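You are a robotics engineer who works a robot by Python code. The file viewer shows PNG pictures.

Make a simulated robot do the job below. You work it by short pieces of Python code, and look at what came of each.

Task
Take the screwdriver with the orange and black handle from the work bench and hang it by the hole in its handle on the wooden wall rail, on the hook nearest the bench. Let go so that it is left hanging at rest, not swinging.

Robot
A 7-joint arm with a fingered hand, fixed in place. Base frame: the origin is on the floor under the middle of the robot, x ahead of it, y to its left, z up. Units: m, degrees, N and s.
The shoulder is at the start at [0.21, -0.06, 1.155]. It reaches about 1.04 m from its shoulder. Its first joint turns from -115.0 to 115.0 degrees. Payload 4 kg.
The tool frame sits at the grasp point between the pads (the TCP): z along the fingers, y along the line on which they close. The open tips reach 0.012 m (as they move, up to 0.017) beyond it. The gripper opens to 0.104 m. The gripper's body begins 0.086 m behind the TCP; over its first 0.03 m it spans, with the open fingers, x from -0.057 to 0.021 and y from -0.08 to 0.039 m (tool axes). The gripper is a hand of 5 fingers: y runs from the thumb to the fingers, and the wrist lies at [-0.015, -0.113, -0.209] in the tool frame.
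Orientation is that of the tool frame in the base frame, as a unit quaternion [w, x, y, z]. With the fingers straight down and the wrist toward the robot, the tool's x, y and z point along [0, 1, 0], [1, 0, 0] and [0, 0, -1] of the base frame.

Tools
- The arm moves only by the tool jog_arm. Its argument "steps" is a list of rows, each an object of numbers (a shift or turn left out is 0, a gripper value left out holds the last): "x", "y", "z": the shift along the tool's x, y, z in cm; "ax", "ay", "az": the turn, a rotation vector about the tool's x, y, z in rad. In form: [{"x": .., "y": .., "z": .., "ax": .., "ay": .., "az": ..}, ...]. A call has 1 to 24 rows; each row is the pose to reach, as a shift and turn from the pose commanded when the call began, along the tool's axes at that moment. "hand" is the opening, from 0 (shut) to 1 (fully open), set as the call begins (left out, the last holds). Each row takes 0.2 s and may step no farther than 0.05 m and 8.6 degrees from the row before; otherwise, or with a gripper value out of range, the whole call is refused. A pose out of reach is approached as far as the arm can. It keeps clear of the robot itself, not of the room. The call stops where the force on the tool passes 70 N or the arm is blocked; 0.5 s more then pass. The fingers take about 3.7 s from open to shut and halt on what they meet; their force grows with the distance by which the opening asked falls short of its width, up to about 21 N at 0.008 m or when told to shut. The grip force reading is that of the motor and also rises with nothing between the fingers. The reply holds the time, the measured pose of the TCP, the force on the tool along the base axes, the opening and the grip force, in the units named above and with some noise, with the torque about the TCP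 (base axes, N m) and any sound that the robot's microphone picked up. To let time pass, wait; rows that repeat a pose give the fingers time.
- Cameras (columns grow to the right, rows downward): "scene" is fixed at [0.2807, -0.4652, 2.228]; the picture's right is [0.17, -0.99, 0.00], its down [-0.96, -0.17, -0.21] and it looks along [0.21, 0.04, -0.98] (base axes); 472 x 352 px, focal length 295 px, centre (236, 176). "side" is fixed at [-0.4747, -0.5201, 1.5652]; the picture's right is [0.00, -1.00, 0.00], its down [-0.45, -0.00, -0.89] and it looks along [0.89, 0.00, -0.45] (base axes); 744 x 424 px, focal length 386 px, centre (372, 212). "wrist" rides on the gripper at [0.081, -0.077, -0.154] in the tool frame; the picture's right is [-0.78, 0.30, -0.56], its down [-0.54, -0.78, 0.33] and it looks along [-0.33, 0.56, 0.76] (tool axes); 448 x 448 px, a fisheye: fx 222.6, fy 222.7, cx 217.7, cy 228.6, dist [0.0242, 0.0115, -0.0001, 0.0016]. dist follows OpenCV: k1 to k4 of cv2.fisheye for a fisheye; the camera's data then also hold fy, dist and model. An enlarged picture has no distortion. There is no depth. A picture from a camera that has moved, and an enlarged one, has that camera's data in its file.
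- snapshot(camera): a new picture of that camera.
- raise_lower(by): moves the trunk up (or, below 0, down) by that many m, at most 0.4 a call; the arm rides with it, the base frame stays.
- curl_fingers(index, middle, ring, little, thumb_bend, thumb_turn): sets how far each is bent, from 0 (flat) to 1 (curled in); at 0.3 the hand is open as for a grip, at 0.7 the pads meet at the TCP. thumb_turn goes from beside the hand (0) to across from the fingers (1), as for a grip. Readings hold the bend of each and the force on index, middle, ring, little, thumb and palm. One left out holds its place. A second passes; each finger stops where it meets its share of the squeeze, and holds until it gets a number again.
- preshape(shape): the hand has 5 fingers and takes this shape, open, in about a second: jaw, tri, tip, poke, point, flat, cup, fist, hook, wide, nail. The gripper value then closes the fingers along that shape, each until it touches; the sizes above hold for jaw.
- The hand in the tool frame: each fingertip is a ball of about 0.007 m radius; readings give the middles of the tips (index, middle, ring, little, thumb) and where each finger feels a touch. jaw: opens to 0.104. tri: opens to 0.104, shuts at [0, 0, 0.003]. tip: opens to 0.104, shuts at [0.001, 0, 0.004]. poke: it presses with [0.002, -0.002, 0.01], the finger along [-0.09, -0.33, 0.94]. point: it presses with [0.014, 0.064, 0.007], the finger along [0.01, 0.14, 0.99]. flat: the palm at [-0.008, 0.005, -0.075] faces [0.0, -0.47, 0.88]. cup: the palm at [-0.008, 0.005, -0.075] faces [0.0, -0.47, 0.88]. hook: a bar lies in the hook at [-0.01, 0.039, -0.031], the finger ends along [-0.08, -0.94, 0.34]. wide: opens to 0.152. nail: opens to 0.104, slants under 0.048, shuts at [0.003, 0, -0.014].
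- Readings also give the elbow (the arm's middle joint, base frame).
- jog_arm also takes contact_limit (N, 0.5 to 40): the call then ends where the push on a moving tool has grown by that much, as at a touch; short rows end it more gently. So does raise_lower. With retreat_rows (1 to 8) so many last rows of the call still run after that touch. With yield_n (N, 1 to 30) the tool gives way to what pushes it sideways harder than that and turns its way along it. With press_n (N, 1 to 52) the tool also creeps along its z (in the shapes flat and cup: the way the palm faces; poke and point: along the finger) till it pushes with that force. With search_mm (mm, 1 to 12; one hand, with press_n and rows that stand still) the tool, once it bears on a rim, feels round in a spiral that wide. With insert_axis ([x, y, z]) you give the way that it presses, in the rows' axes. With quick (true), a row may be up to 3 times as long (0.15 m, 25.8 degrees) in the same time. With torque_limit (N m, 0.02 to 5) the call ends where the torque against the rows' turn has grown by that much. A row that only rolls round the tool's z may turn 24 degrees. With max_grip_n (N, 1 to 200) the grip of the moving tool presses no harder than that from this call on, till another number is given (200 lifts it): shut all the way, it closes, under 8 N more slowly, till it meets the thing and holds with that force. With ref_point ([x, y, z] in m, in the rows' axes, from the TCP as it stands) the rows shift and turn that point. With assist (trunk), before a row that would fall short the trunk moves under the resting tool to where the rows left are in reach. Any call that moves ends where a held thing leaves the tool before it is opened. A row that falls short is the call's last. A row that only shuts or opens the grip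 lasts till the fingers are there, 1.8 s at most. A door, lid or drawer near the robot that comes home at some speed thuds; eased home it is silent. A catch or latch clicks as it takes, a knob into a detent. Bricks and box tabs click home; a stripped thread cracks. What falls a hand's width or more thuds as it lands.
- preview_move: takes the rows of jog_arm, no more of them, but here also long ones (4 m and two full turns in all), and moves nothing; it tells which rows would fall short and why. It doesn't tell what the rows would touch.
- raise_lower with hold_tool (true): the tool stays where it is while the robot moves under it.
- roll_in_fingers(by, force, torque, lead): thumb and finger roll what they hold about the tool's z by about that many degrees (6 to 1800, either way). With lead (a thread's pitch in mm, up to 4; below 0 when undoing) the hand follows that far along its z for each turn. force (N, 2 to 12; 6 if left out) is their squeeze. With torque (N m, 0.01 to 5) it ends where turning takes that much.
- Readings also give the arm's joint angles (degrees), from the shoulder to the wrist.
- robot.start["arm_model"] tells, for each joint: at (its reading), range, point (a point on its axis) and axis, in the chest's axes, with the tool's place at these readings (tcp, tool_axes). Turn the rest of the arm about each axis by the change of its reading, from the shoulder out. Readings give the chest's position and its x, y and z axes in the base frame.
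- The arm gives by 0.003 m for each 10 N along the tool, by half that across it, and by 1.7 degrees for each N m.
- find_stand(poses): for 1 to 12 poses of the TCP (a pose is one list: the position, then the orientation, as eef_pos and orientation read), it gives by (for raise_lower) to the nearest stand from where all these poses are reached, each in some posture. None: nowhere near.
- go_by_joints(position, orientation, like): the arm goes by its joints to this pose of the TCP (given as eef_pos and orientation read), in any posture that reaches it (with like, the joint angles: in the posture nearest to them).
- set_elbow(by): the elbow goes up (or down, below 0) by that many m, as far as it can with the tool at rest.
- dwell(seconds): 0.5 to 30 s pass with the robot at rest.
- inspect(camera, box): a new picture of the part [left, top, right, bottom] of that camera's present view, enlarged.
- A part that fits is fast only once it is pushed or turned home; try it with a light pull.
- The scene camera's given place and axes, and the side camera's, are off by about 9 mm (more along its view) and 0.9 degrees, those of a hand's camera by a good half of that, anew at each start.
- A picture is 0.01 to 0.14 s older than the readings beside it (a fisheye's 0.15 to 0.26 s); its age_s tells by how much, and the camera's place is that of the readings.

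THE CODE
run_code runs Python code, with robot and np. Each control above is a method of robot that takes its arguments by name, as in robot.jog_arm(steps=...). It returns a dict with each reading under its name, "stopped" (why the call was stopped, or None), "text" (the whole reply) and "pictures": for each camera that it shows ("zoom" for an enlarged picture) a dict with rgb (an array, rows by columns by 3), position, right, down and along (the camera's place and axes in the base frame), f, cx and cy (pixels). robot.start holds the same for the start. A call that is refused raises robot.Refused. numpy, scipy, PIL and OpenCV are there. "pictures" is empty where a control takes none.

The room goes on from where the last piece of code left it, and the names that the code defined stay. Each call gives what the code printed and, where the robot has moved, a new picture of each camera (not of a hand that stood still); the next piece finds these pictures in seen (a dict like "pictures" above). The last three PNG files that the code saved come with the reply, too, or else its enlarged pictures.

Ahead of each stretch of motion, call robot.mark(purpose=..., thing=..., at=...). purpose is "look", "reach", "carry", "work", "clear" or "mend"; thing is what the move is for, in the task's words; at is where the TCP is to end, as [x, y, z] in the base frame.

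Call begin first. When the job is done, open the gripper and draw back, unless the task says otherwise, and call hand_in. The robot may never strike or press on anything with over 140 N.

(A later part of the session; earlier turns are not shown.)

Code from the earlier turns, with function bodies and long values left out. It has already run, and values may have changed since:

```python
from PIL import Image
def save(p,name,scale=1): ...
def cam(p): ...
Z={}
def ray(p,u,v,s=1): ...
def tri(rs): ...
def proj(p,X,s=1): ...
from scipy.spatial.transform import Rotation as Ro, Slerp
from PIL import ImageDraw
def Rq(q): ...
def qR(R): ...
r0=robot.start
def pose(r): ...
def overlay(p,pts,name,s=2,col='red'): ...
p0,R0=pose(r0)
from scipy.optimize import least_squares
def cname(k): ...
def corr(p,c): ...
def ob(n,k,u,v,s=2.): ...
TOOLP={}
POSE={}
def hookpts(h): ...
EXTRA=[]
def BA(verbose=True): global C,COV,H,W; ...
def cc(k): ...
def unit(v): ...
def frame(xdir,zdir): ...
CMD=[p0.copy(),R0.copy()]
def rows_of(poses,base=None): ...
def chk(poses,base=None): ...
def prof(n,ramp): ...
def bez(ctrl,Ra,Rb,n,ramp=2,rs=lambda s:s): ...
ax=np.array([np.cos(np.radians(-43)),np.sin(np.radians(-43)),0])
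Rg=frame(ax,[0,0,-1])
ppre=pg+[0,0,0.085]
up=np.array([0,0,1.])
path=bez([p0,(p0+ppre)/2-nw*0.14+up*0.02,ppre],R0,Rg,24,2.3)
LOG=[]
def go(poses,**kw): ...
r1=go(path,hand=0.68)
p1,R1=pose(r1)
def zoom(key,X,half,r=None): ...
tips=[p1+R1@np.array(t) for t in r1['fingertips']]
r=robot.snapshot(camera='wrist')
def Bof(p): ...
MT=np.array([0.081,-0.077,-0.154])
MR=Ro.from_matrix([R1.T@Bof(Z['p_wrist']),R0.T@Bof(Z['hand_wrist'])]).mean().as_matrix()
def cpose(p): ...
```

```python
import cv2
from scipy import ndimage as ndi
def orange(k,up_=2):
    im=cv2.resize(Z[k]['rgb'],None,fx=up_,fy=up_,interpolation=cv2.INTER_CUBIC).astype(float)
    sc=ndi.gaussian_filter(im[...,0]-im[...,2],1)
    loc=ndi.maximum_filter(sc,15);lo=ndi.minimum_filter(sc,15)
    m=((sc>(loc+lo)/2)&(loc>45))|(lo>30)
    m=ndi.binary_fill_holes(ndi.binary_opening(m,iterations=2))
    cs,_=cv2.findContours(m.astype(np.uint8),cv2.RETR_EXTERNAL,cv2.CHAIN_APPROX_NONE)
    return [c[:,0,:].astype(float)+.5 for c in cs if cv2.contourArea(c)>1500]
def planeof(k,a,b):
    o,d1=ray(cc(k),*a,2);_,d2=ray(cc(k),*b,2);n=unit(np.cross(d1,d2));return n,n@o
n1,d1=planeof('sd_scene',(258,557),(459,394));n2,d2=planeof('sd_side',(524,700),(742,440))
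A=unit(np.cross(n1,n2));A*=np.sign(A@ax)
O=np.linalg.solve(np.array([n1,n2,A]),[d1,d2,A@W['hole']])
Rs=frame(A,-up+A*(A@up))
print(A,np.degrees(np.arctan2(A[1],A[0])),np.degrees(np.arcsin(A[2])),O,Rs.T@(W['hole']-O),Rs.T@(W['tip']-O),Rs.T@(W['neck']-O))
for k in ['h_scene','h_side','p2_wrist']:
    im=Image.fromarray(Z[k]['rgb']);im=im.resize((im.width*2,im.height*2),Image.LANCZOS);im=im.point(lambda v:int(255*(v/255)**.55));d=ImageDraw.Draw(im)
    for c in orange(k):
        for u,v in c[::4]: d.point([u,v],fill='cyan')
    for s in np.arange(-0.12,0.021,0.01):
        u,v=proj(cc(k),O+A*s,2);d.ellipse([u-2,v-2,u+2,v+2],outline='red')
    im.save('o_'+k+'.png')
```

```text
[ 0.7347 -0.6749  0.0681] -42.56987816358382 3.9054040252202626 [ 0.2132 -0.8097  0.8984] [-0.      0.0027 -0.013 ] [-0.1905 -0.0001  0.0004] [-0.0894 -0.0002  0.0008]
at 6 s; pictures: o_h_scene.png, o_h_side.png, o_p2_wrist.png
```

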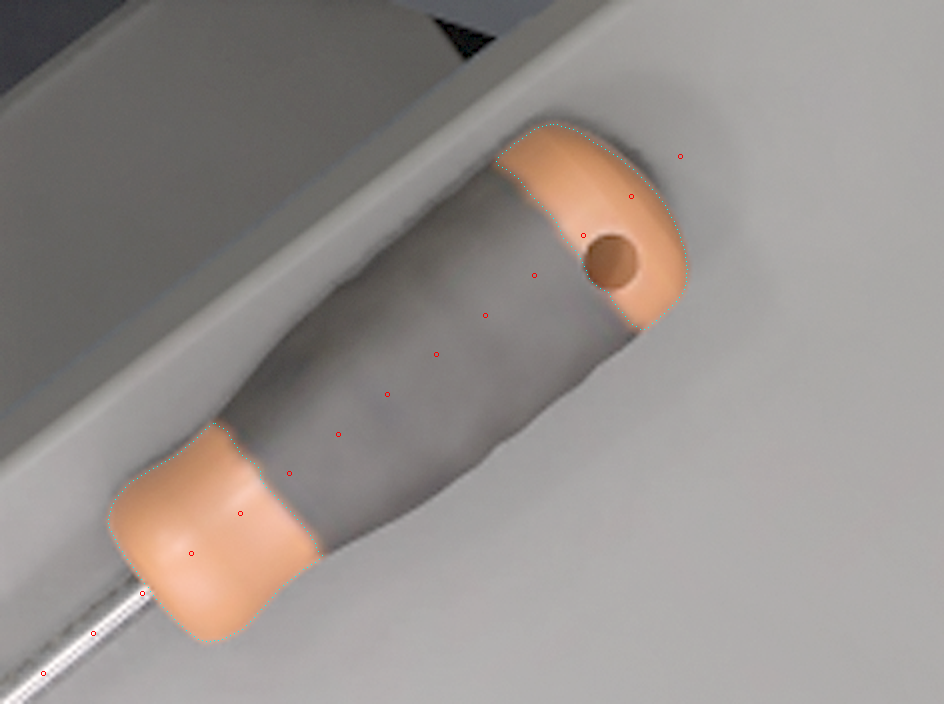

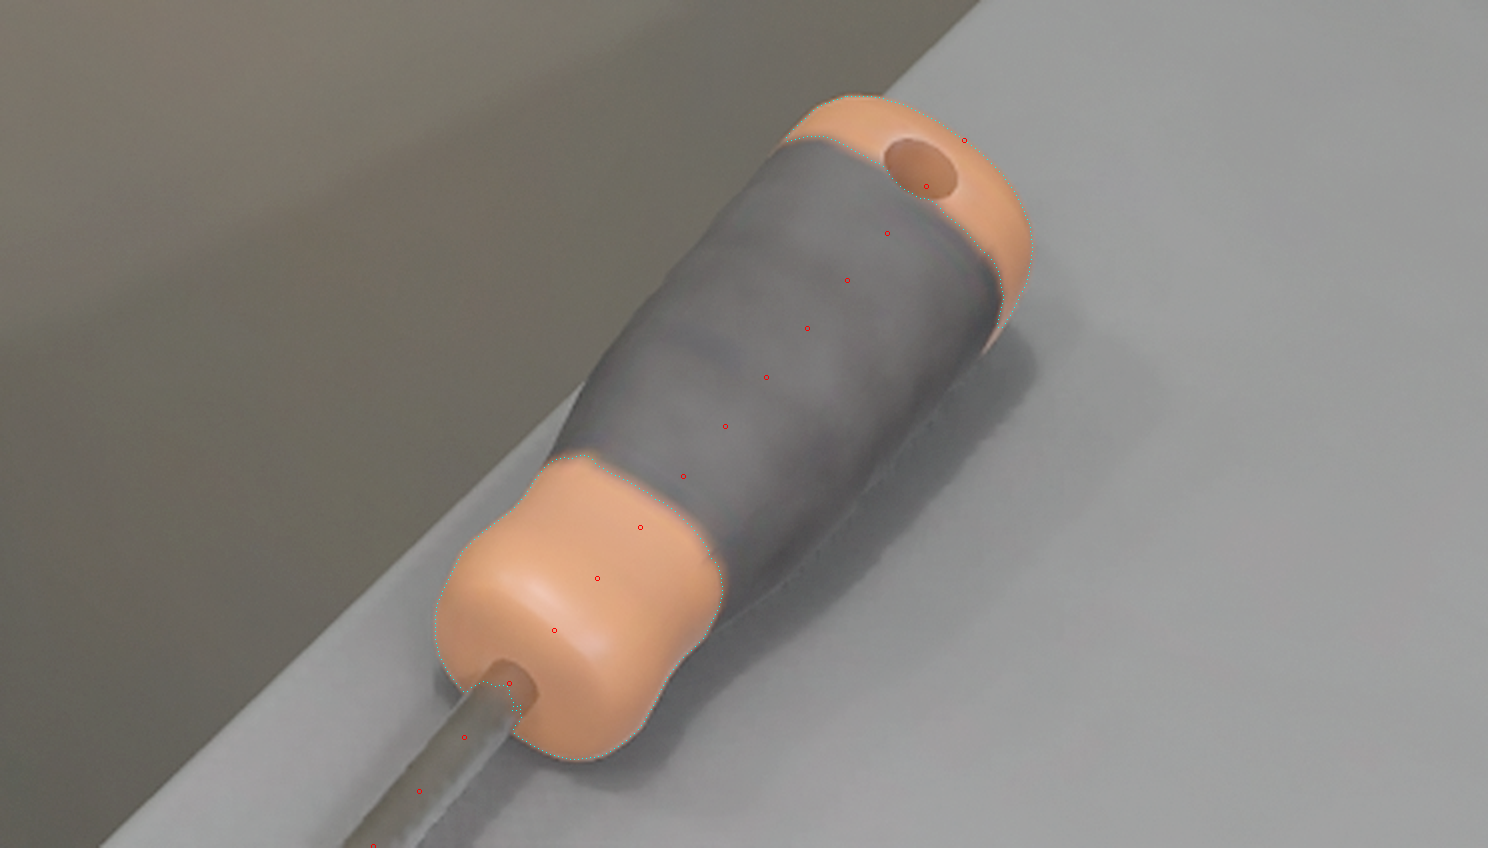

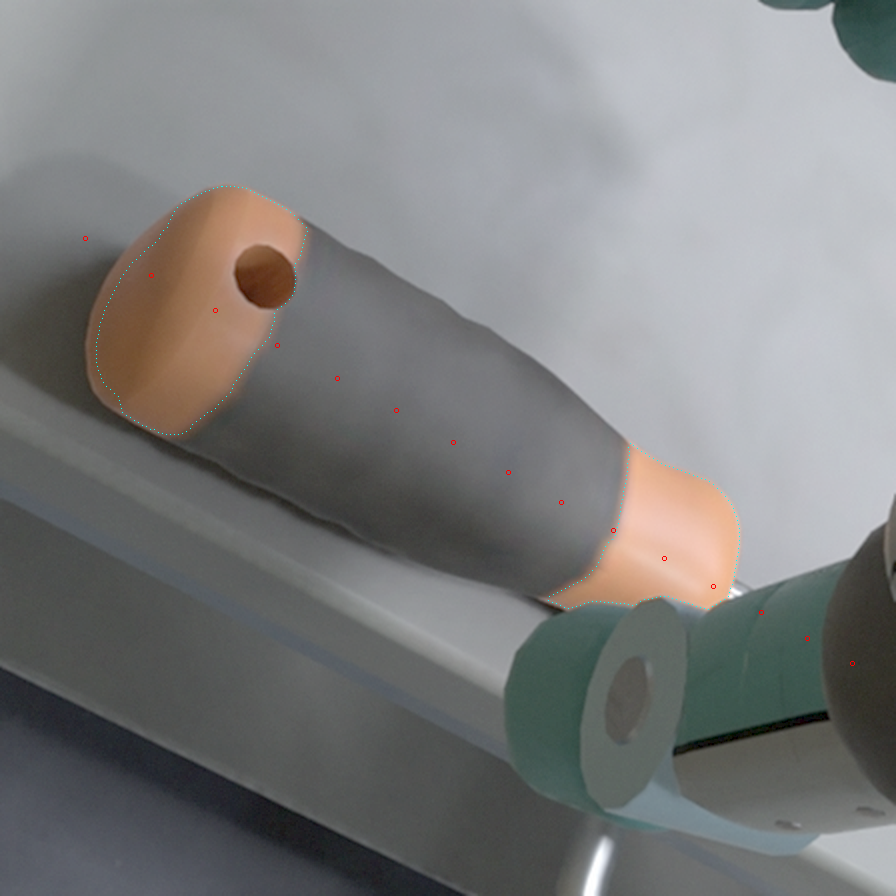

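```python
from scipy.interpolate import PchipInterpolator as PC
SIL={'h_scene':[(496,163),(450,197),(400,236),(355,275),(325,296),(290,330),(255,372),(216,422),(190,446),(160,463),(130,480),(112,502),(108,522),(118,552),(185,630),(212,642),(238,633),(262,607),(285,582),(322,556),(370,535),(420,506),(470,470),(500,443),(550,408),(600,366),(641,331),(672,307),(688,275),(681,235),(660,192),(625,157),(585,131),(555,123),(525,135)],
'h_side':[(782,145),(745,185),(700,238),(655,290),(610,348),(580,393),(546,464),(515,508),(475,539),(448,577),(435,625),(445,668),(530,745),(580,761),(625,745),(655,705),(680,664),(708,634),(770,589),(830,527),(880,466),(940,398),(986,350),(1015,300),(1032,250),(1022,205),(990,163),(940,124),(890,99),(855,95),(815,110)],
'p2_wrist':[(302,217),(345,247),(375,260),(420,290),(445,302),(465,319),(490,329),(540,364),(585,404),(628,443),(670,467),(712,482),(733,505),(740,540),(733,585),(230,185),(190,197),(150,229),(112,272),(90,320),(87,360),(100,399),(140,425),(178,440),(235,474),(290,501),(345,528),(400,556),(460,579),(540,597)]}
BND=[{'h_scene':[(520,184),(550,220),(575,248),(615,302),(632,322)],'h_side':[(800,139),(825,138),(850,148),(880,164),(945,211),(975,240),(997,272),(1002,305)],'p2_wrist':[(307,235),(302,265),(278,320),(260,355),(240,392),(210,420)]},
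{'h_scene':[(235,438),(258,468),(285,508),(310,535)],'h_side':[(565,457),(590,455),(620,474),(660,498),(695,525),(715,558),(724,592)],'p2_wrist':[(626,470),(620,510),(605,548),(590,574),(565,588)]}]
KN=np.array([-.091,-.087,-.08,-.072,-.064,-.052,-.04,-.028,-.014,0,.006,.011,.014])
a0=np.array([.006,.012,.0145,.013,.014,.017,.019,.019,.019,.018,.017,.01,.001])
def sdf(X,m):
    a=PC(KN,m['a']);b=PC(KN,m['b']);s=np.clip(X[...,0],KN[0],KN[-1]);A_,B_=np.abs(a(s))+1e-5,np.abs(b(s))+1e-5
    y,z=np.abs(X[...,1])+1e-7,np.abs(X[...,2])+1e-7;e=m['e']
    g=((y/A_)**e+(z/B_)**e)**(1/e); yy,zz=y/g/A_,z/g/B_
    gr=np.sqrt((yy**(e-1)/A_)**2+(zz**(e-1)/B_)**2+(yy**e/A_*a(s,1)+zz**e/B_*b(s,1))**2)
    return np.maximum((g-1)/gr,np.maximum(KN[0]-X[...,0],X[...,0]-KN[-1]))
def silres(c,pts,O,R,m):
    ds=np.array([ray(c,u,v,2)[1] for u,v in pts])@R;o=R.T@(c['position']-O)
    t0=-(ds[:,1]*o[1]+ds[:,2]*o[2])/(ds[:,1]**2+ds[:,2]**2)
    t=t0[:,None]+np.linspace(-.03,.03,241)
    return sdf(o+ds[:,None,:]*t[...,None],m).min(1)
def hit(c,pts,O,R,m):
    ds=np.array([ray(c,u,v,2)[1] for u,v in pts])@R;o=R.T@(c['position']-O)
    t0=-(ds[:,1]*o[1]+ds[:,2]*o[2])/(ds[:,1]**2+ds[:,2]**2)
    t=t0[:,None]+np.linspace(-.04,.02,301);f=sdf(o+ds[:,None,:]*t[...,None],m);out=[]
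    for i in range(len(pts)):
        j=np.argmax(f[i]<0)
        tt=t[i,j-1]+(t[i,j]-t[i,j-1])*f[i,j-1]/(f[i,j-1]-f[i,j]) if j>0 else t[i,np.argmin(f[i])]
        out.append(o+ds[i]*tt)
    return np.array(out)
nk=len(KN);CAM={k:cc(k) for k in SIL}
def unp(x): return O+Rs@np.r_[0,x[0],x[1]],Rs@Ro.from_rotvec(x[2:5]).as_matrix(),dict(a=x[8:8+nk],b=x[8+nk:8+2*nk],e=x[5],s=x[6:8])
def res(x):
    o,R,m=unp(x);r=[silres(CAM[k],SIL[k],o,R,m)/.0003 for k in SIL]
    for i in (0,1):
        for k in SIL: r.append((hit(CAM[k],BND[i][k],o,R,m)[:,0]-m['s'][i])/.0005)
    r.append((R.T@(W['tip']-o))[1:]/.001); q=m['b']/m['a']; r.append(np.diff(q)/.06)
    return np.concatenate(r)
s=least_squares(res,np.r_[0,0,0,0,0,2.8,-.004,-.066,a0,a0*.8],x_scale=np.r_[.001,.001,.03,.01,.01,.3,[.001]*(2+2*nk)],loss='soft_l1',diff_step=None,max_nfev=80)
Om,Rm,M=unp(s.x);print(s.cost,s.x[:2],np.degrees(s.x[2:5]),M);print('sd',np.sqrt(np.diag(np.linalg.pinv(s.jac.T@s.jac)))[:8])
print(Om,Rm,Rm.T@(W['hole']-Om))
RIM={'h_scene':[(583,262),(591,241),(611,233),(631,241),(639,262),(631,283),(611,291),(591,282)],'h_side':[(884,160),(893,143),(912,138),(937,146),(953,163),(958,180),(949,195),(930,199),(905,191),(889,176)],'p2_wrist':[(234,272),(241,252),(260,244),(283,252),(296,272),(294,293),(273,309),(250,303),(238,289)]}
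for k in RIM:
    X=hit(CAM[k],RIM[k],Om,Rm,M); c=least_squares(lambda c:np.hypot(X[:,0]-c[0],X[:,1]-c[1])-c[2],[0,0,.004]);print(k,c.x*1000,c.fun*1000)
```

```text
24.431386290444223 [-0.0001  0.0014] [11.9732 -0.2112 -0.0057] {'a': array([-0.0044,  0.0111,  0.0132,  0.0117,  0.0121,  0.0144,  0.0156,  0.0156,  0.0158,  0.0159,  0.0153,  0.0108,  0.0019]), 'b': array([-0.004 ,  0.0101,  0.0123,  0.0109,  0.0115,  0.0137,  0.0152,  0.0151,  0.0151,  0.0153,  0.015 ,  0.0111,  0.002 ]), 'e': np.float64(2.6282037440353823), 's': array([-0.0035, -0.0635])}
sd [0.0001 0.0002 0.0334 0.0034 0.0015 0.1199 0.0002 0.0002]
[ 0.2133 -0.8097  0.8969] [[ 0.7352 -0.6516  0.1867]
 [-0.6747 -0.7298  0.1102]
 [ 0.0645 -0.207  -0.9762]] [-0.0001 -0.0002 -0.0147]
h_scene [-0.0344 -0.4211  4.5342] [-0.0136  0.0651 -0.0063 -0.0058 -0.0839  0.1027  0.0091 -0.0672]
h_side [-0.4887 -0.2075  4.4663] [-0.0104 -0.1316 -0.0582  0.1132  0.0299  0.0463 -0.0889 -0.114   0.0726  0.1412]
p2_wrist [ 0.0898 -0.5229  4.5039] [ 0.0028 -0.011  -0.0876  0.0654  0.0729 -0.0786 -0.0308  0.0209  0.0459]
at 6 s; pictures: none, as the robot has not moved
```

```python
for k in ['hand_scene','hand_side','hand_wrist']: POSE[k]=cpose(Z['hand_wrist'])
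for k in ['p_scene','p_side','p_wrist','p2_wrist','p3_wrist']: POSE[k]=cpose(Z['p_wrist'])
h_old=W['hole'].copy();BA()
CAM={k:cc(k) for k in SIL};O=O+W['hole']-h_old
s=least_squares(res,s.x,x_scale=np.r_[.001,.001,.03,.01,.01,.3,[.001]*(2+2*nk)],loss='soft_l1',max_nfev=40)
Om,Rm,M=unp(s.x);print(s.cost,np.degrees(s.x[2:5]),Om,Rm,M,Rm.T@(W['hole']-Om),Rm.T@(W['tip']-Om))
CMD[:]=cpose(Z['p_wrist'])
pg=Om+Rm@[-0.031,0,-0.0058];Rg=Rm.copy()
path=bez([CMD[0],pg+up*0.04,pg],CMD[1],Rg,8,3,rs=lambda s:min(1,s*1.25))
print(pg,chk(path));print(robot.preview_move(steps=rows_of(path))['text'])
```

```text
cost 41.18048531015512 n 98
scene [ 6.7686 -4.7599  0.9353] [-0.4091 -0.7446  0.3315]
side [-3.9942 -2.2093 -2.8561] [-0.315  -0.5545 -0.6076]
wrist [-3.8463  0.1541 -6.2335] [-0.2919  0.3323  0.5252]
hook [ 0.5319 -0.5664  1.319 ] [0.001  0.0007 0.0006] yaw [-45.023   0.083] sp 0.15036396059408202 Lt 0.024590393561961913 at [45.307   0.7181] Lr 0.06793896714606057 ar 0.3796302711987023
bc [ 0.3157 -0.8828  0.8806] [0.9954 0.959  2.1577]
cfb [ 0.5408 -0.6809  1.272 ] [1.4183 0.8391 0.9537]
cfb1 [ 0.9656 -0.2559  1.272 ] [1.3521 0.7894 0.9738]
cft [ 0.5408 -0.6804  1.3299] [1.3297 0.8269 0.8667]
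cft1 [ 0.9647 -0.2572  1.33  ] [1.327  0.7838 0.9054]
f1 [1.1568 0.3336 0.0002] [3.4927 3.1627 1.9863]
f2 [1.3673 0.124  0.0002] [4.0119 3.3992 1.9887]
hole [ 0.2114 -0.8115  0.913 ] [0.7819 0.5577 1.3069]
ix [0.0058 0.0584 0.0027] [0.4566 0.4806 0.4635]
ix1 [0.0058 0.0421 0.0033] [0.4687 0.475  0.4833]
li [-0.043   0.0567 -0.0198] [0.459  0.4799 0.46  ]
li1 [-0.0416  0.045  -0.013 ] [0.4938 0.4851 0.4936]
logo [ 0.0048 -0.7711  0.8987] [1.3088 0.9441 2.0395]
mi [-0.0108  0.0592  0.0037] [0.4581 0.481  0.4636]
mi1 [-0.0111  0.0426  0.0041] [0.4713 0.4753 0.4827]
neck [ 0.1483 -0.7497  0.8931] [1.9301 1.3692 2.7987]
ri [-0.0278  0.0595 -0.0005] [0.4489 0.4706 0.4575]
ri1 [-0.0271  0.043  -0.    ] [0.4734 0.4753 0.4811]
th [-0.0001 -0.0598  0.0016] [0.4491 0.4646 0.4636]
th1 [-0.0001 -0.0431  0.0024] [0.4942 0.4879 0.4936]
tip [ 0.0738 -0.6816  0.8865] [1.1284 0.8601 1.474 ]
22.944621484691694 [11.6778 -0.111  -0.0704] [ 0.214  -0.8101  0.8988] [[ 0.7358 -0.6516  0.1845]
 [-0.674  -0.7312  0.1053]
 [ 0.0663 -0.2019 -0.9772]] {'a': array([-0.0032,  0.0112,  0.0131,  0.0117,  0.0121,  0.0144,  0.0155,  0.0156,  0.0158,  0.0159,  0.0153,  0.0108,  0.0019]), 'b': array([-0.0029,  0.01  ,  0.0124,  0.0109,  0.0114,  0.0136,  0.0149,  0.0149,  0.0149,  0.0151,  0.0148,  0.0109,  0.0019]), 'e': np.float64(2.679046469276224), 's': array([-0.0035, -0.0635])} [-0.     -0.0002 -0.0146] [-0.1906 -0.0001 -0.0004]
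[ 0.1902 -0.7898  0.9024] [np.float64(0.015619002484032843), np.float64(2.795682016652514)]
every row is in reach
fingertips at the last pose, as now bent (base frame): [[0.167, -0.824, 0.89], [0.154, -0.813, 0.889], [0.141, -0.803, 0.892], [0.126, -0.796, 0.903], [0.218, -0.758, 0.908]]
at 6 s; pictures: scene, wrist, side
```

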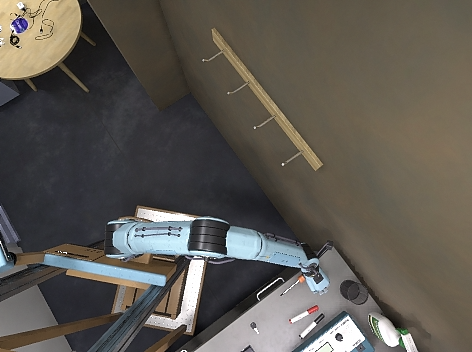

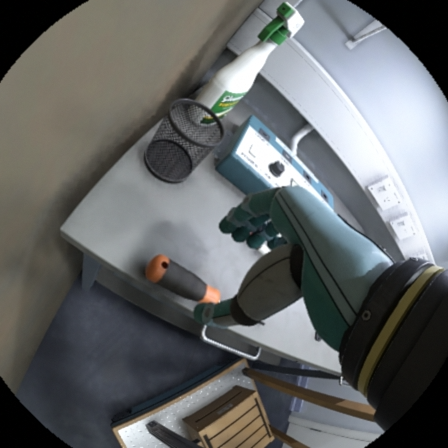

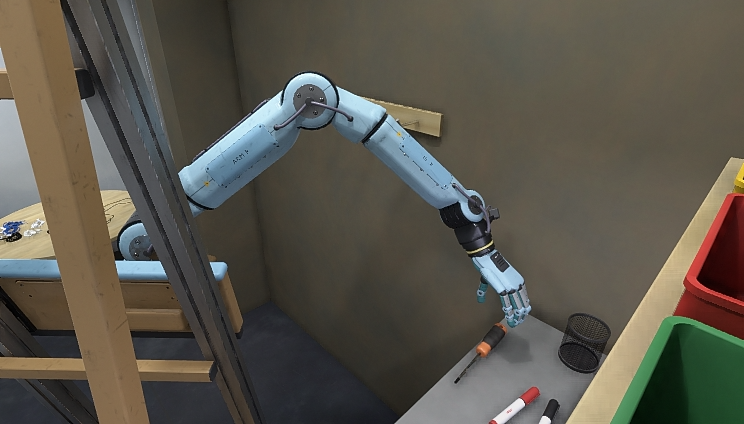

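```python
robot.mark(purpose='reach',thing='screwdriver with the orange and black handle',at=[float(x) for x in pg])
r2=go(path,hand=0.48)
def model_pts(O,R,m=None):
    m=m or M;a=PC(KN,m['a']);b=PC(KN,m['b']);pts=[]
    for s_ in list(m['s']):
        for t in np.linspace(0,2*np.pi,40,endpoint=False):
            g=(abs(np.cos(t))**m['e']+abs(np.sin(t))**m['e'])**(-1/m['e']);pts.append([s_,a(s_)*g*np.cos(t),b(s_)*g*np.sin(t)])
    for t in np.linspace(0,2*np.pi,12,endpoint=False): pts.append([.0045*np.cos(t),.0045*np.sin(t)-.0002,-.0147])
    for s_ in np.arange(-.1906,-.09,.02): pts.append([s_,0,0])
    return [O+R@np.array(p,float) for p in pts]
zoom('g_wrist',Om-Rm[:,0]*0.02,65);zoom('g_side',pg-Rm[:,0]*0.03,36)
p2,R2=cpose(Z['g_wrist']);print(p2-pg,np.degrees(Ro.from_matrix(Rg.T@R2).as_rotvec()))
for k in ['g_wrist','g_side']: overlay(cc(k),model_pts(Om,Rm)+[p2+R2@np.array(t) for t in r2['fingertips']],k+'.png')
```

```text
clock: 8.2
eef_pos: [0.1892, -0.7892, 0.901]
orientation: [-0.083, 0.927, -0.359, 0.065]
contact_force: [-1.3, -0.3, 0.6]
ft_torque: [-0.01, 0.02, -0.03]
width: 0.0498
grasp_force: 0.0
shape: jaw
bend: [0.51, 0.51, 0.5, 0.51, 0.51, 1.0]
finger forces: [0.0, 0.0, 0.1, 0.0, 0.0, 0.0]
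fingertips: [[0.0059, 0.0316, 0.0044], [-0.0105, 0.0316, 0.0038], [-0.0264, 0.0331, 0.0], [-0.0419, 0.0354, -0.0119], [-0.0006, -0.0339, 0.0025]]
joint angles: [89.1, 54.1, -0.8, 81.8, -32.8, 26.4, 71.3]
elbow: [0.2145, -0.4277, 1.3696]
joints allow a turn about the tool's z of: [80.0, -40.0]
trunk travel left (down, up): [-0.69, 0.22]
chest position: [0.2097, -0.0024, 1.1539]
chest axes: [[1.0, 0.0, -0.0005], [0.0, 1.0, 0.0014], [0.0005, -0.0014, 1.0]]
[ 0.0005  0.0015 -0.0006] [-0.0531 -0.1855  0.2575]
at 8 s; pictures: scene, wrist, side, g_wrist.png, g_side.png
```

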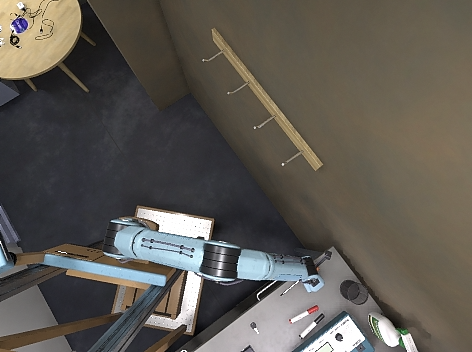

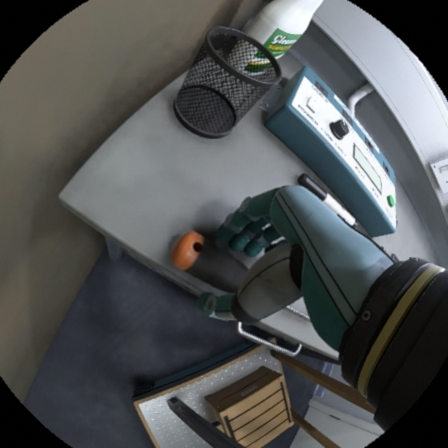

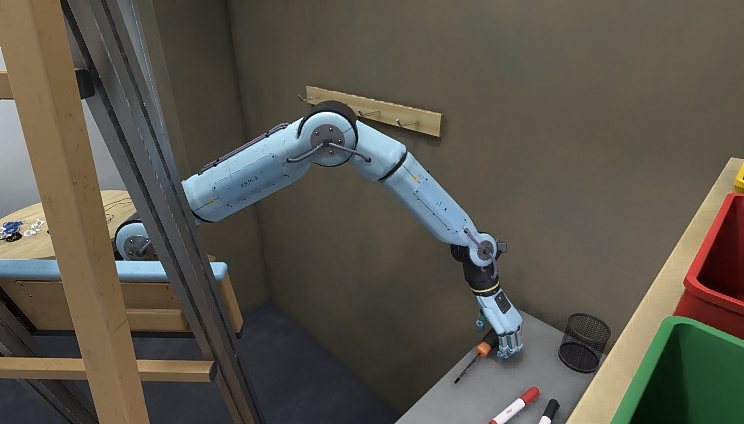

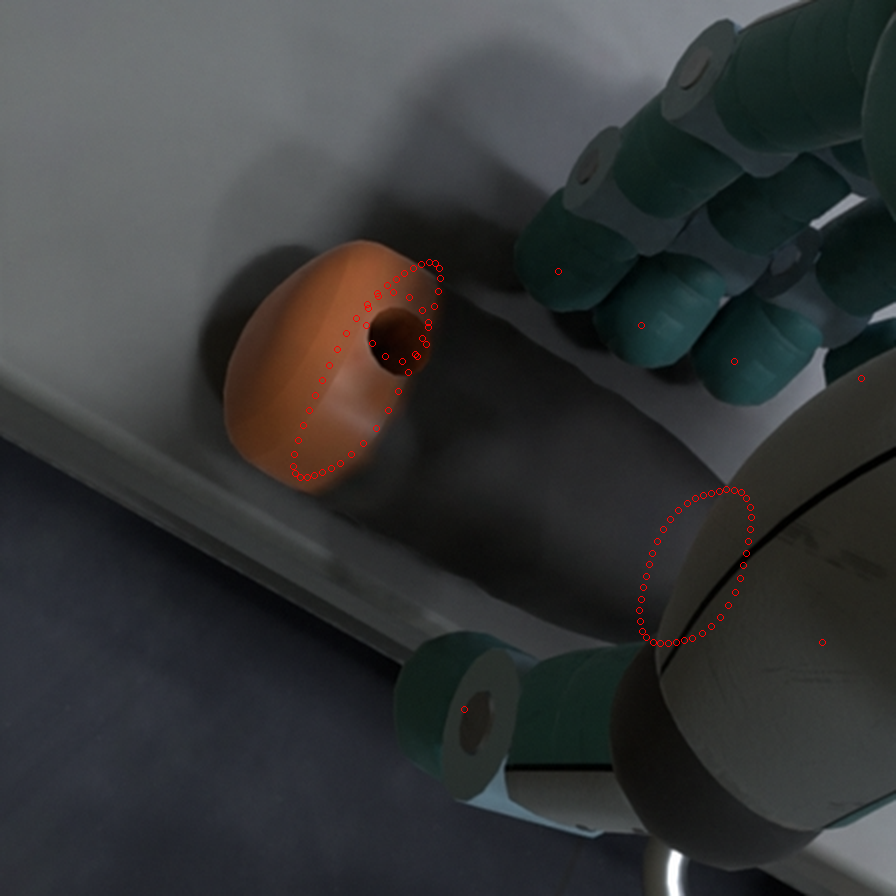

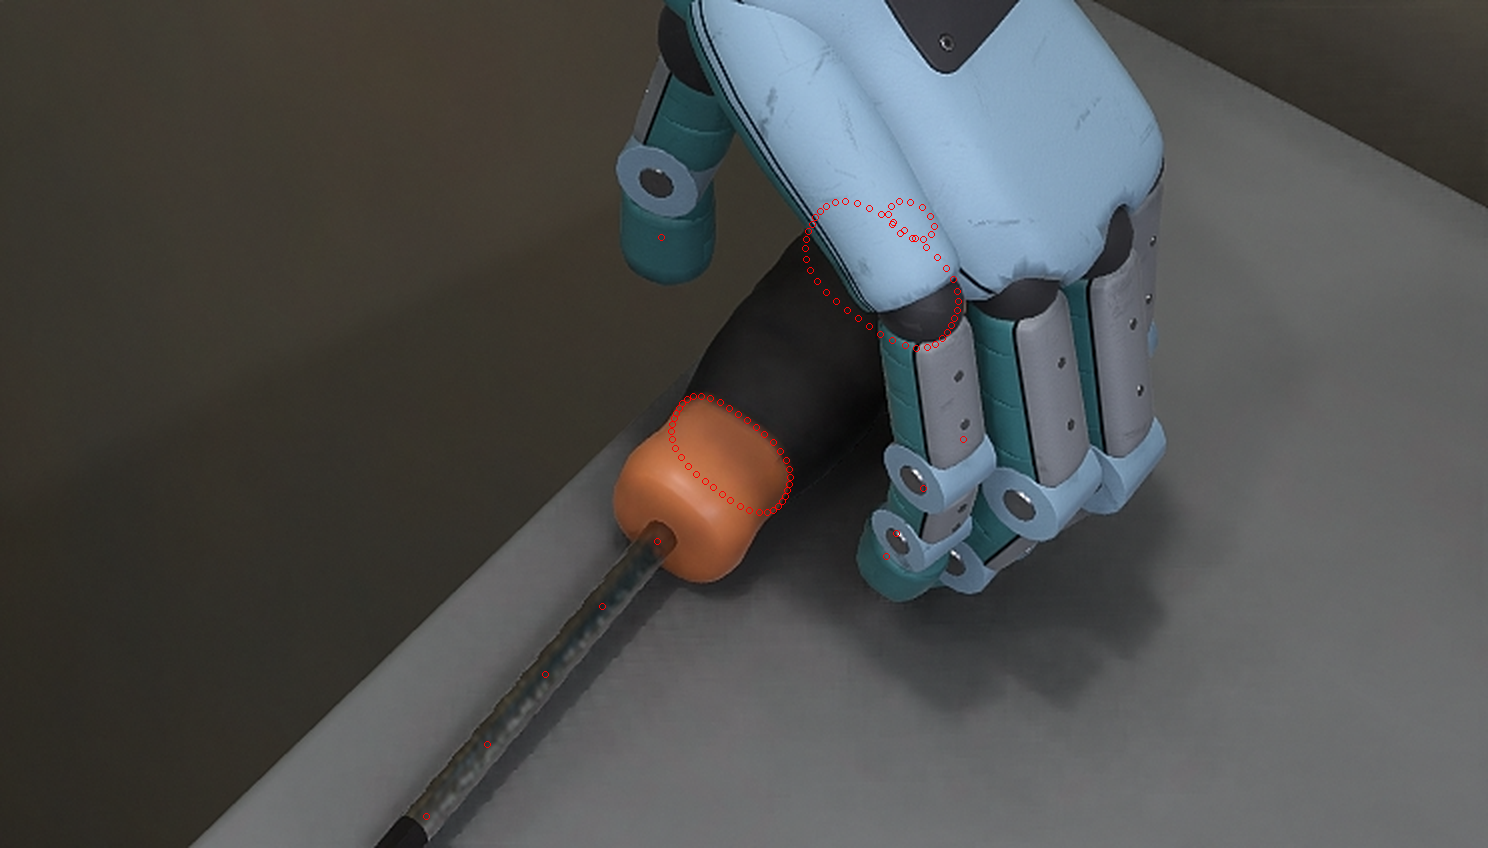

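```python
pg2=pg+Rg[:,2]*0.0015
robot.mark(purpose='reach',thing='screwdriver with the orange and black handle',at=[float(x) for x in pg2])
r3=go([(pg+Rg[:,2]*0.0015*min(1,(i+1)/3),Rg) for i in range(7)],hand=0.0)
zoom('g2_wrist',Om-Rm[:,0]*0.02,65);zoom('g2_side',pg-Rm[:,0]*0.055,40)
p3,R3=cpose(Z['g2_wrist']);print(p3-pg2,np.degrees(Ro.from_matrix(Rg.T@R3).as_rotvec()))
for k in ['g2_wrist','g2_side']: overlay(cc(k),model_pts(Om,Rm)+[p3+R3@np.array(t) for t in r3['fingertips']],k+'.png')
```

```text
clock: 10.9
eef_pos: [0.1885, -0.7897, 0.9004]
orientation: [-0.083, 0.927, -0.359, 0.065]
contact_force: [-0.5, 0.0, 1.1]
mean force: [-1.19, -0.26, 0.74]
ft_torque: [-0.03, 0.02, -0.01]
width: 0.023
grasp_force: 20.7
shape: jaw
bend: [0.6, 0.6, 0.63, 0.65, 0.6, 1.0]
finger forces: [11.9, 5.8, 2.6, 0.0, 19.9, 0.0]
fingertips: [[0.0067, 0.0197, 0.0045], [-0.0112, 0.0188, 0.0042], [-0.027, 0.0173, -0.0003], [-0.0419, 0.0164, -0.0118], [0.0006, -0.0204, 0.0029]]
touch: [[0.0073, 0.0164, 0.0037], [-0.0107, 0.015, 0.0043], [-0.0254, 0.0118, 0.0012], -, [0.001, -0.0155, 0.0031]]
joint angles: [89.1, 54.2, -0.8, 81.9, -32.8, 26.3, 71.3]
elbow: [0.2145, -0.4277, 1.3696]
joints allow a turn about the tool's z of: [80.0, -40.0]
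trunk travel left (down, up): [-0.69, 0.22]
chest position: [0.2097, -0.0023, 1.1539]
chest axes: [[1.0, 0.0, -0.0004], [0.0, 1.0, 0.0014], [0.0004, -0.0014, 1.0]]
[-0.0012  0.0002  0.0002] [-0.0927 -0.0001  0.2879]
at 11 s; pictures: scene, wrist, side, g2_wrist.png, g2_side.png
```

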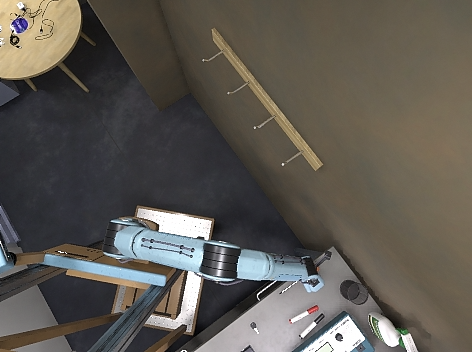

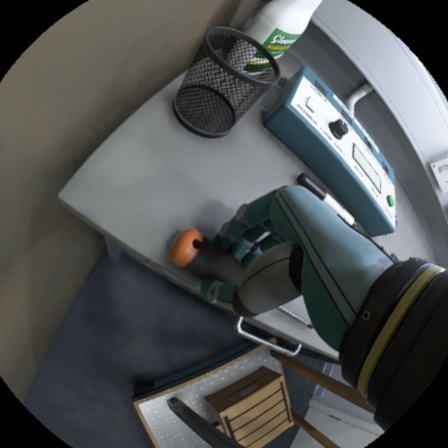

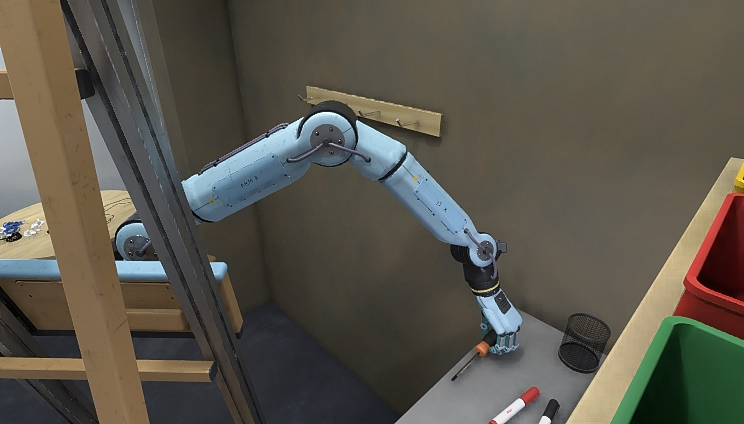

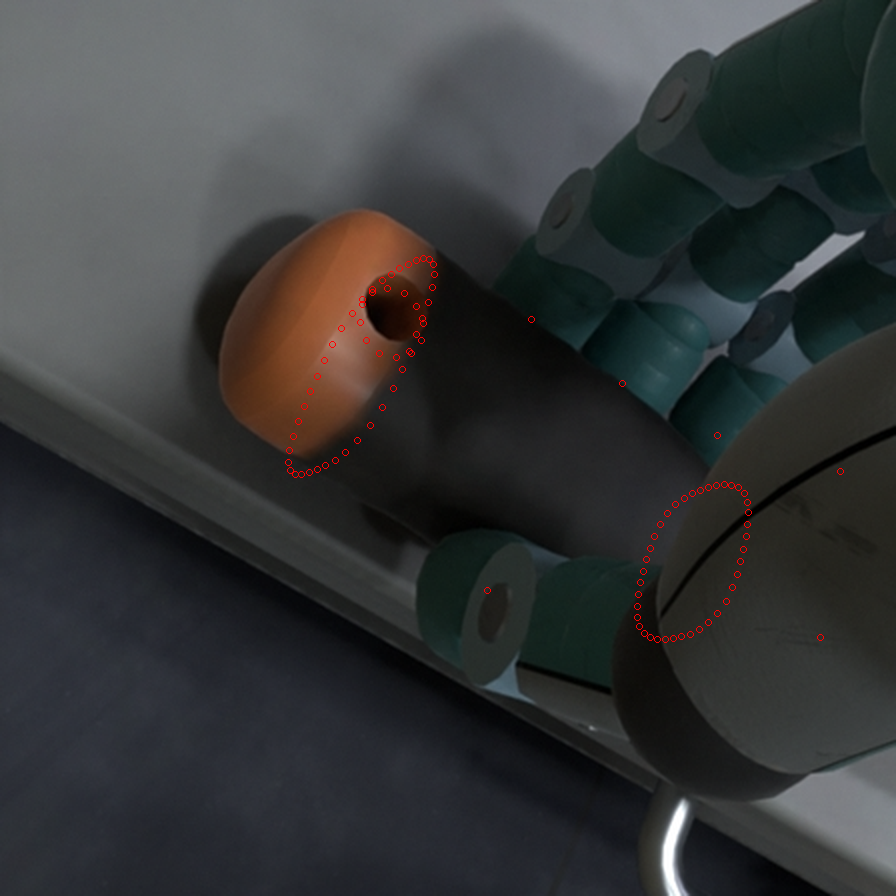

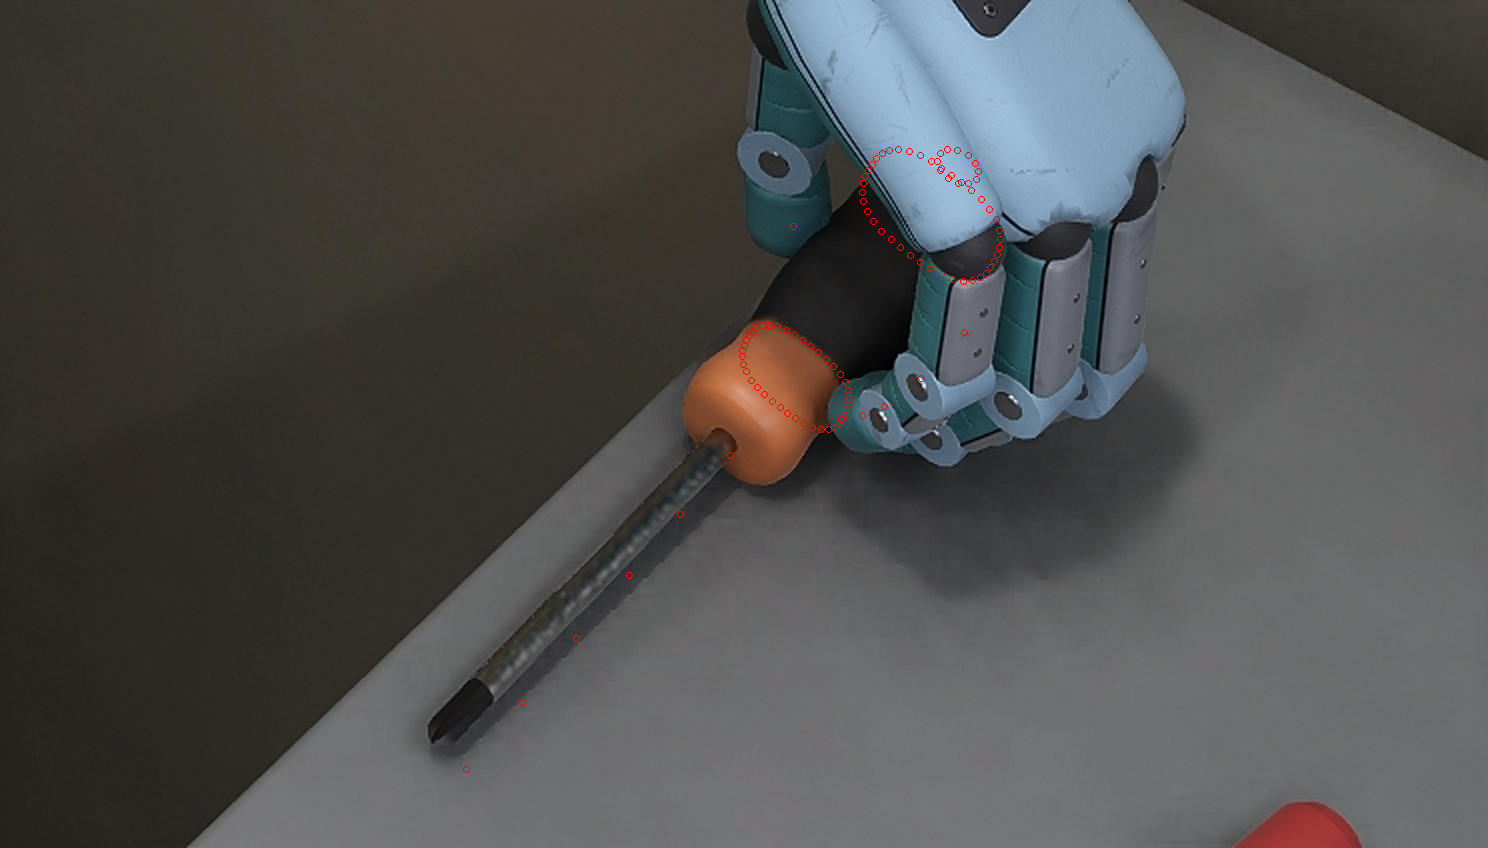

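```python
nw=np.array([np.cos(H[3]),np.sin(H[3]),0]);R45=frame(up,nw-up);R90=frame(up,nw)
Ot=np.array([0.0315,0.002,0.004]);Rt=Ro.from_euler('z',3.5,degrees=True).as_matrix()
def tool_for(Oo,Rob):
    R=Rob@Rt.T; return Oo-R@Ot,R
pa,Ra=tool_for(W['t4']-R45[:,2]*0.042,R45)
path=bez([CMD[0],CMD[0]+up*0.22,pa-nw*0.13+up*0.02,pa],CMD[1],Ra,22,5,rs=lambda s:np.clip((s-.07)/.9,0,1))
print(pa,chk(path));print(robot.preview_move(steps=rows_of(path))['text'])
later=[tool_for(W['t4']+R45[:,2]*0.01,R45),tool_for(W['b4']+nw*0.03,R90),tool_for(W['b4']-nw*0.05,R90)]
print(robot.preview_move(steps=rows_of(path[1::2]+later))['text'])
```

```text
[ 0.4932 -0.5276  1.3292] [np.float64(0.03706014186869507), np.float64(2.771168411641364)]
every row is in reach
fingertips at the last pose, as now bent (base frame): [[0.486, -0.547, 1.33], [0.477, -0.539, 1.318], [0.468, -0.528, 1.31], [0.454, -0.514, 1.308], [0.51, -0.514, 1.326]]
every row is in reach
fingertips at the last pose, as now bent (base frame): [[0.495, -0.557, 1.276], [0.495, -0.557, 1.259], [0.493, -0.554, 1.243], [0.485, -0.545, 1.228], [0.523, -0.528, 1.268]]
at 11 s; pictures: scene, wrist, side
```

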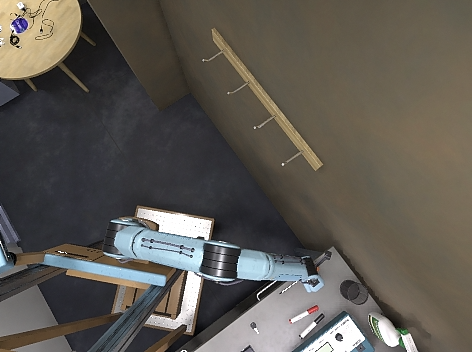

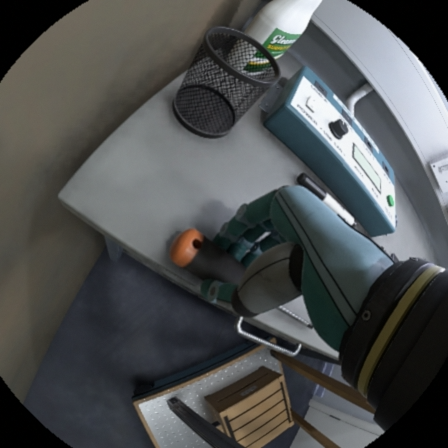

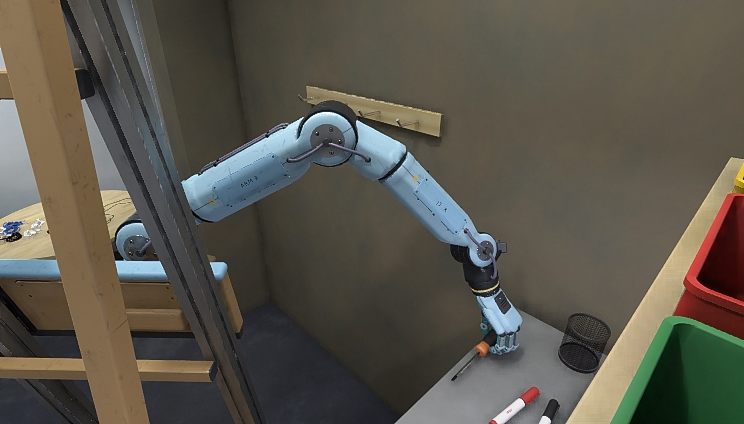

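```python
robot.mark(purpose='carry',thing='screwdriver with the orange and black handle',at=[float(x) for x in pa])
r4=go(path)
p4,R4=pose(r4);Oo=p4+R4@Ot;Rob=R4@Rt
zoom('a_wrist',Oo,65);zoom('a_side',Oo-Rob[:,0]*0.07,45);zoom('a_scene',Oo-Rob[:,0]*0.06,36)
p4,R4=cpose(Z['a_wrist']);print(p4-pa,np.degrees(Ro.from_matrix(Ra.T@R4).as_rotvec()));Oo=p4+R4@Ot;Rob=R4@Rt
for k in ['a_wrist','a_side','a_scene']: overlay(cc(k),[Oo+Rob@[0,0,-.0147],Oo+Rob@[-.1906,0,0]]+[W[n] for n in ['t4','b4','a4']],k+'.png')
```

```text
clock: 16.4
eef_pos: [0.493, -0.5268, 1.3282]
orientation: [0.157, 0.864, -0.328, 0.348]
contact_force: [-0.8, -0.4, -0.3]
ft_torque: [-0.04, -0.08, -0.01]
width: 0.0224
grasp_force: 20.6
shape: jaw
bend: [0.6, 0.6, 0.63, 0.65, 0.6, 1.0]
finger forces: [11.4, 5.8, 3.4, 0.1, 20.8, 0.1]
fingertips: [[0.0067, 0.0197, 0.0045], [-0.0112, 0.0188, 0.0042], [-0.028, 0.0175, -0.0003], [-0.0419, 0.0164, -0.0118], [-0.0002, -0.0206, 0.0033]]
touch: [[0.0056, 0.0162, 0.0039], [-0.0107, 0.0148, 0.004], [-0.0268, 0.0114, 0.0012], -, [-0.0005, -0.0171, 0.0027]]
joint angles: [64.0, -4.4, 15.3, 118.6, -66.1, 37.0, 144.7]
elbow: [0.2207, -0.0596, 1.5798]
joints allow a turn about the tool's z of: [110.0, -40.0]
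trunk travel left (down, up): [-0.69, 0.22]
chest position: [0.2113, -0.0015, 1.1543]
chest axes: [[1.0, 0.0, -0.0006], [0.0, 1.0, 0.0006], [0.0006, -0.0006, 1.0]]
[ 0.0007  0.0004 -0.0001] [-0.0498 -0.0865  0.0839]
at 16 s; pictures: scene, wrist, side, a_wrist.png, a_side.png, a_scene.png
```

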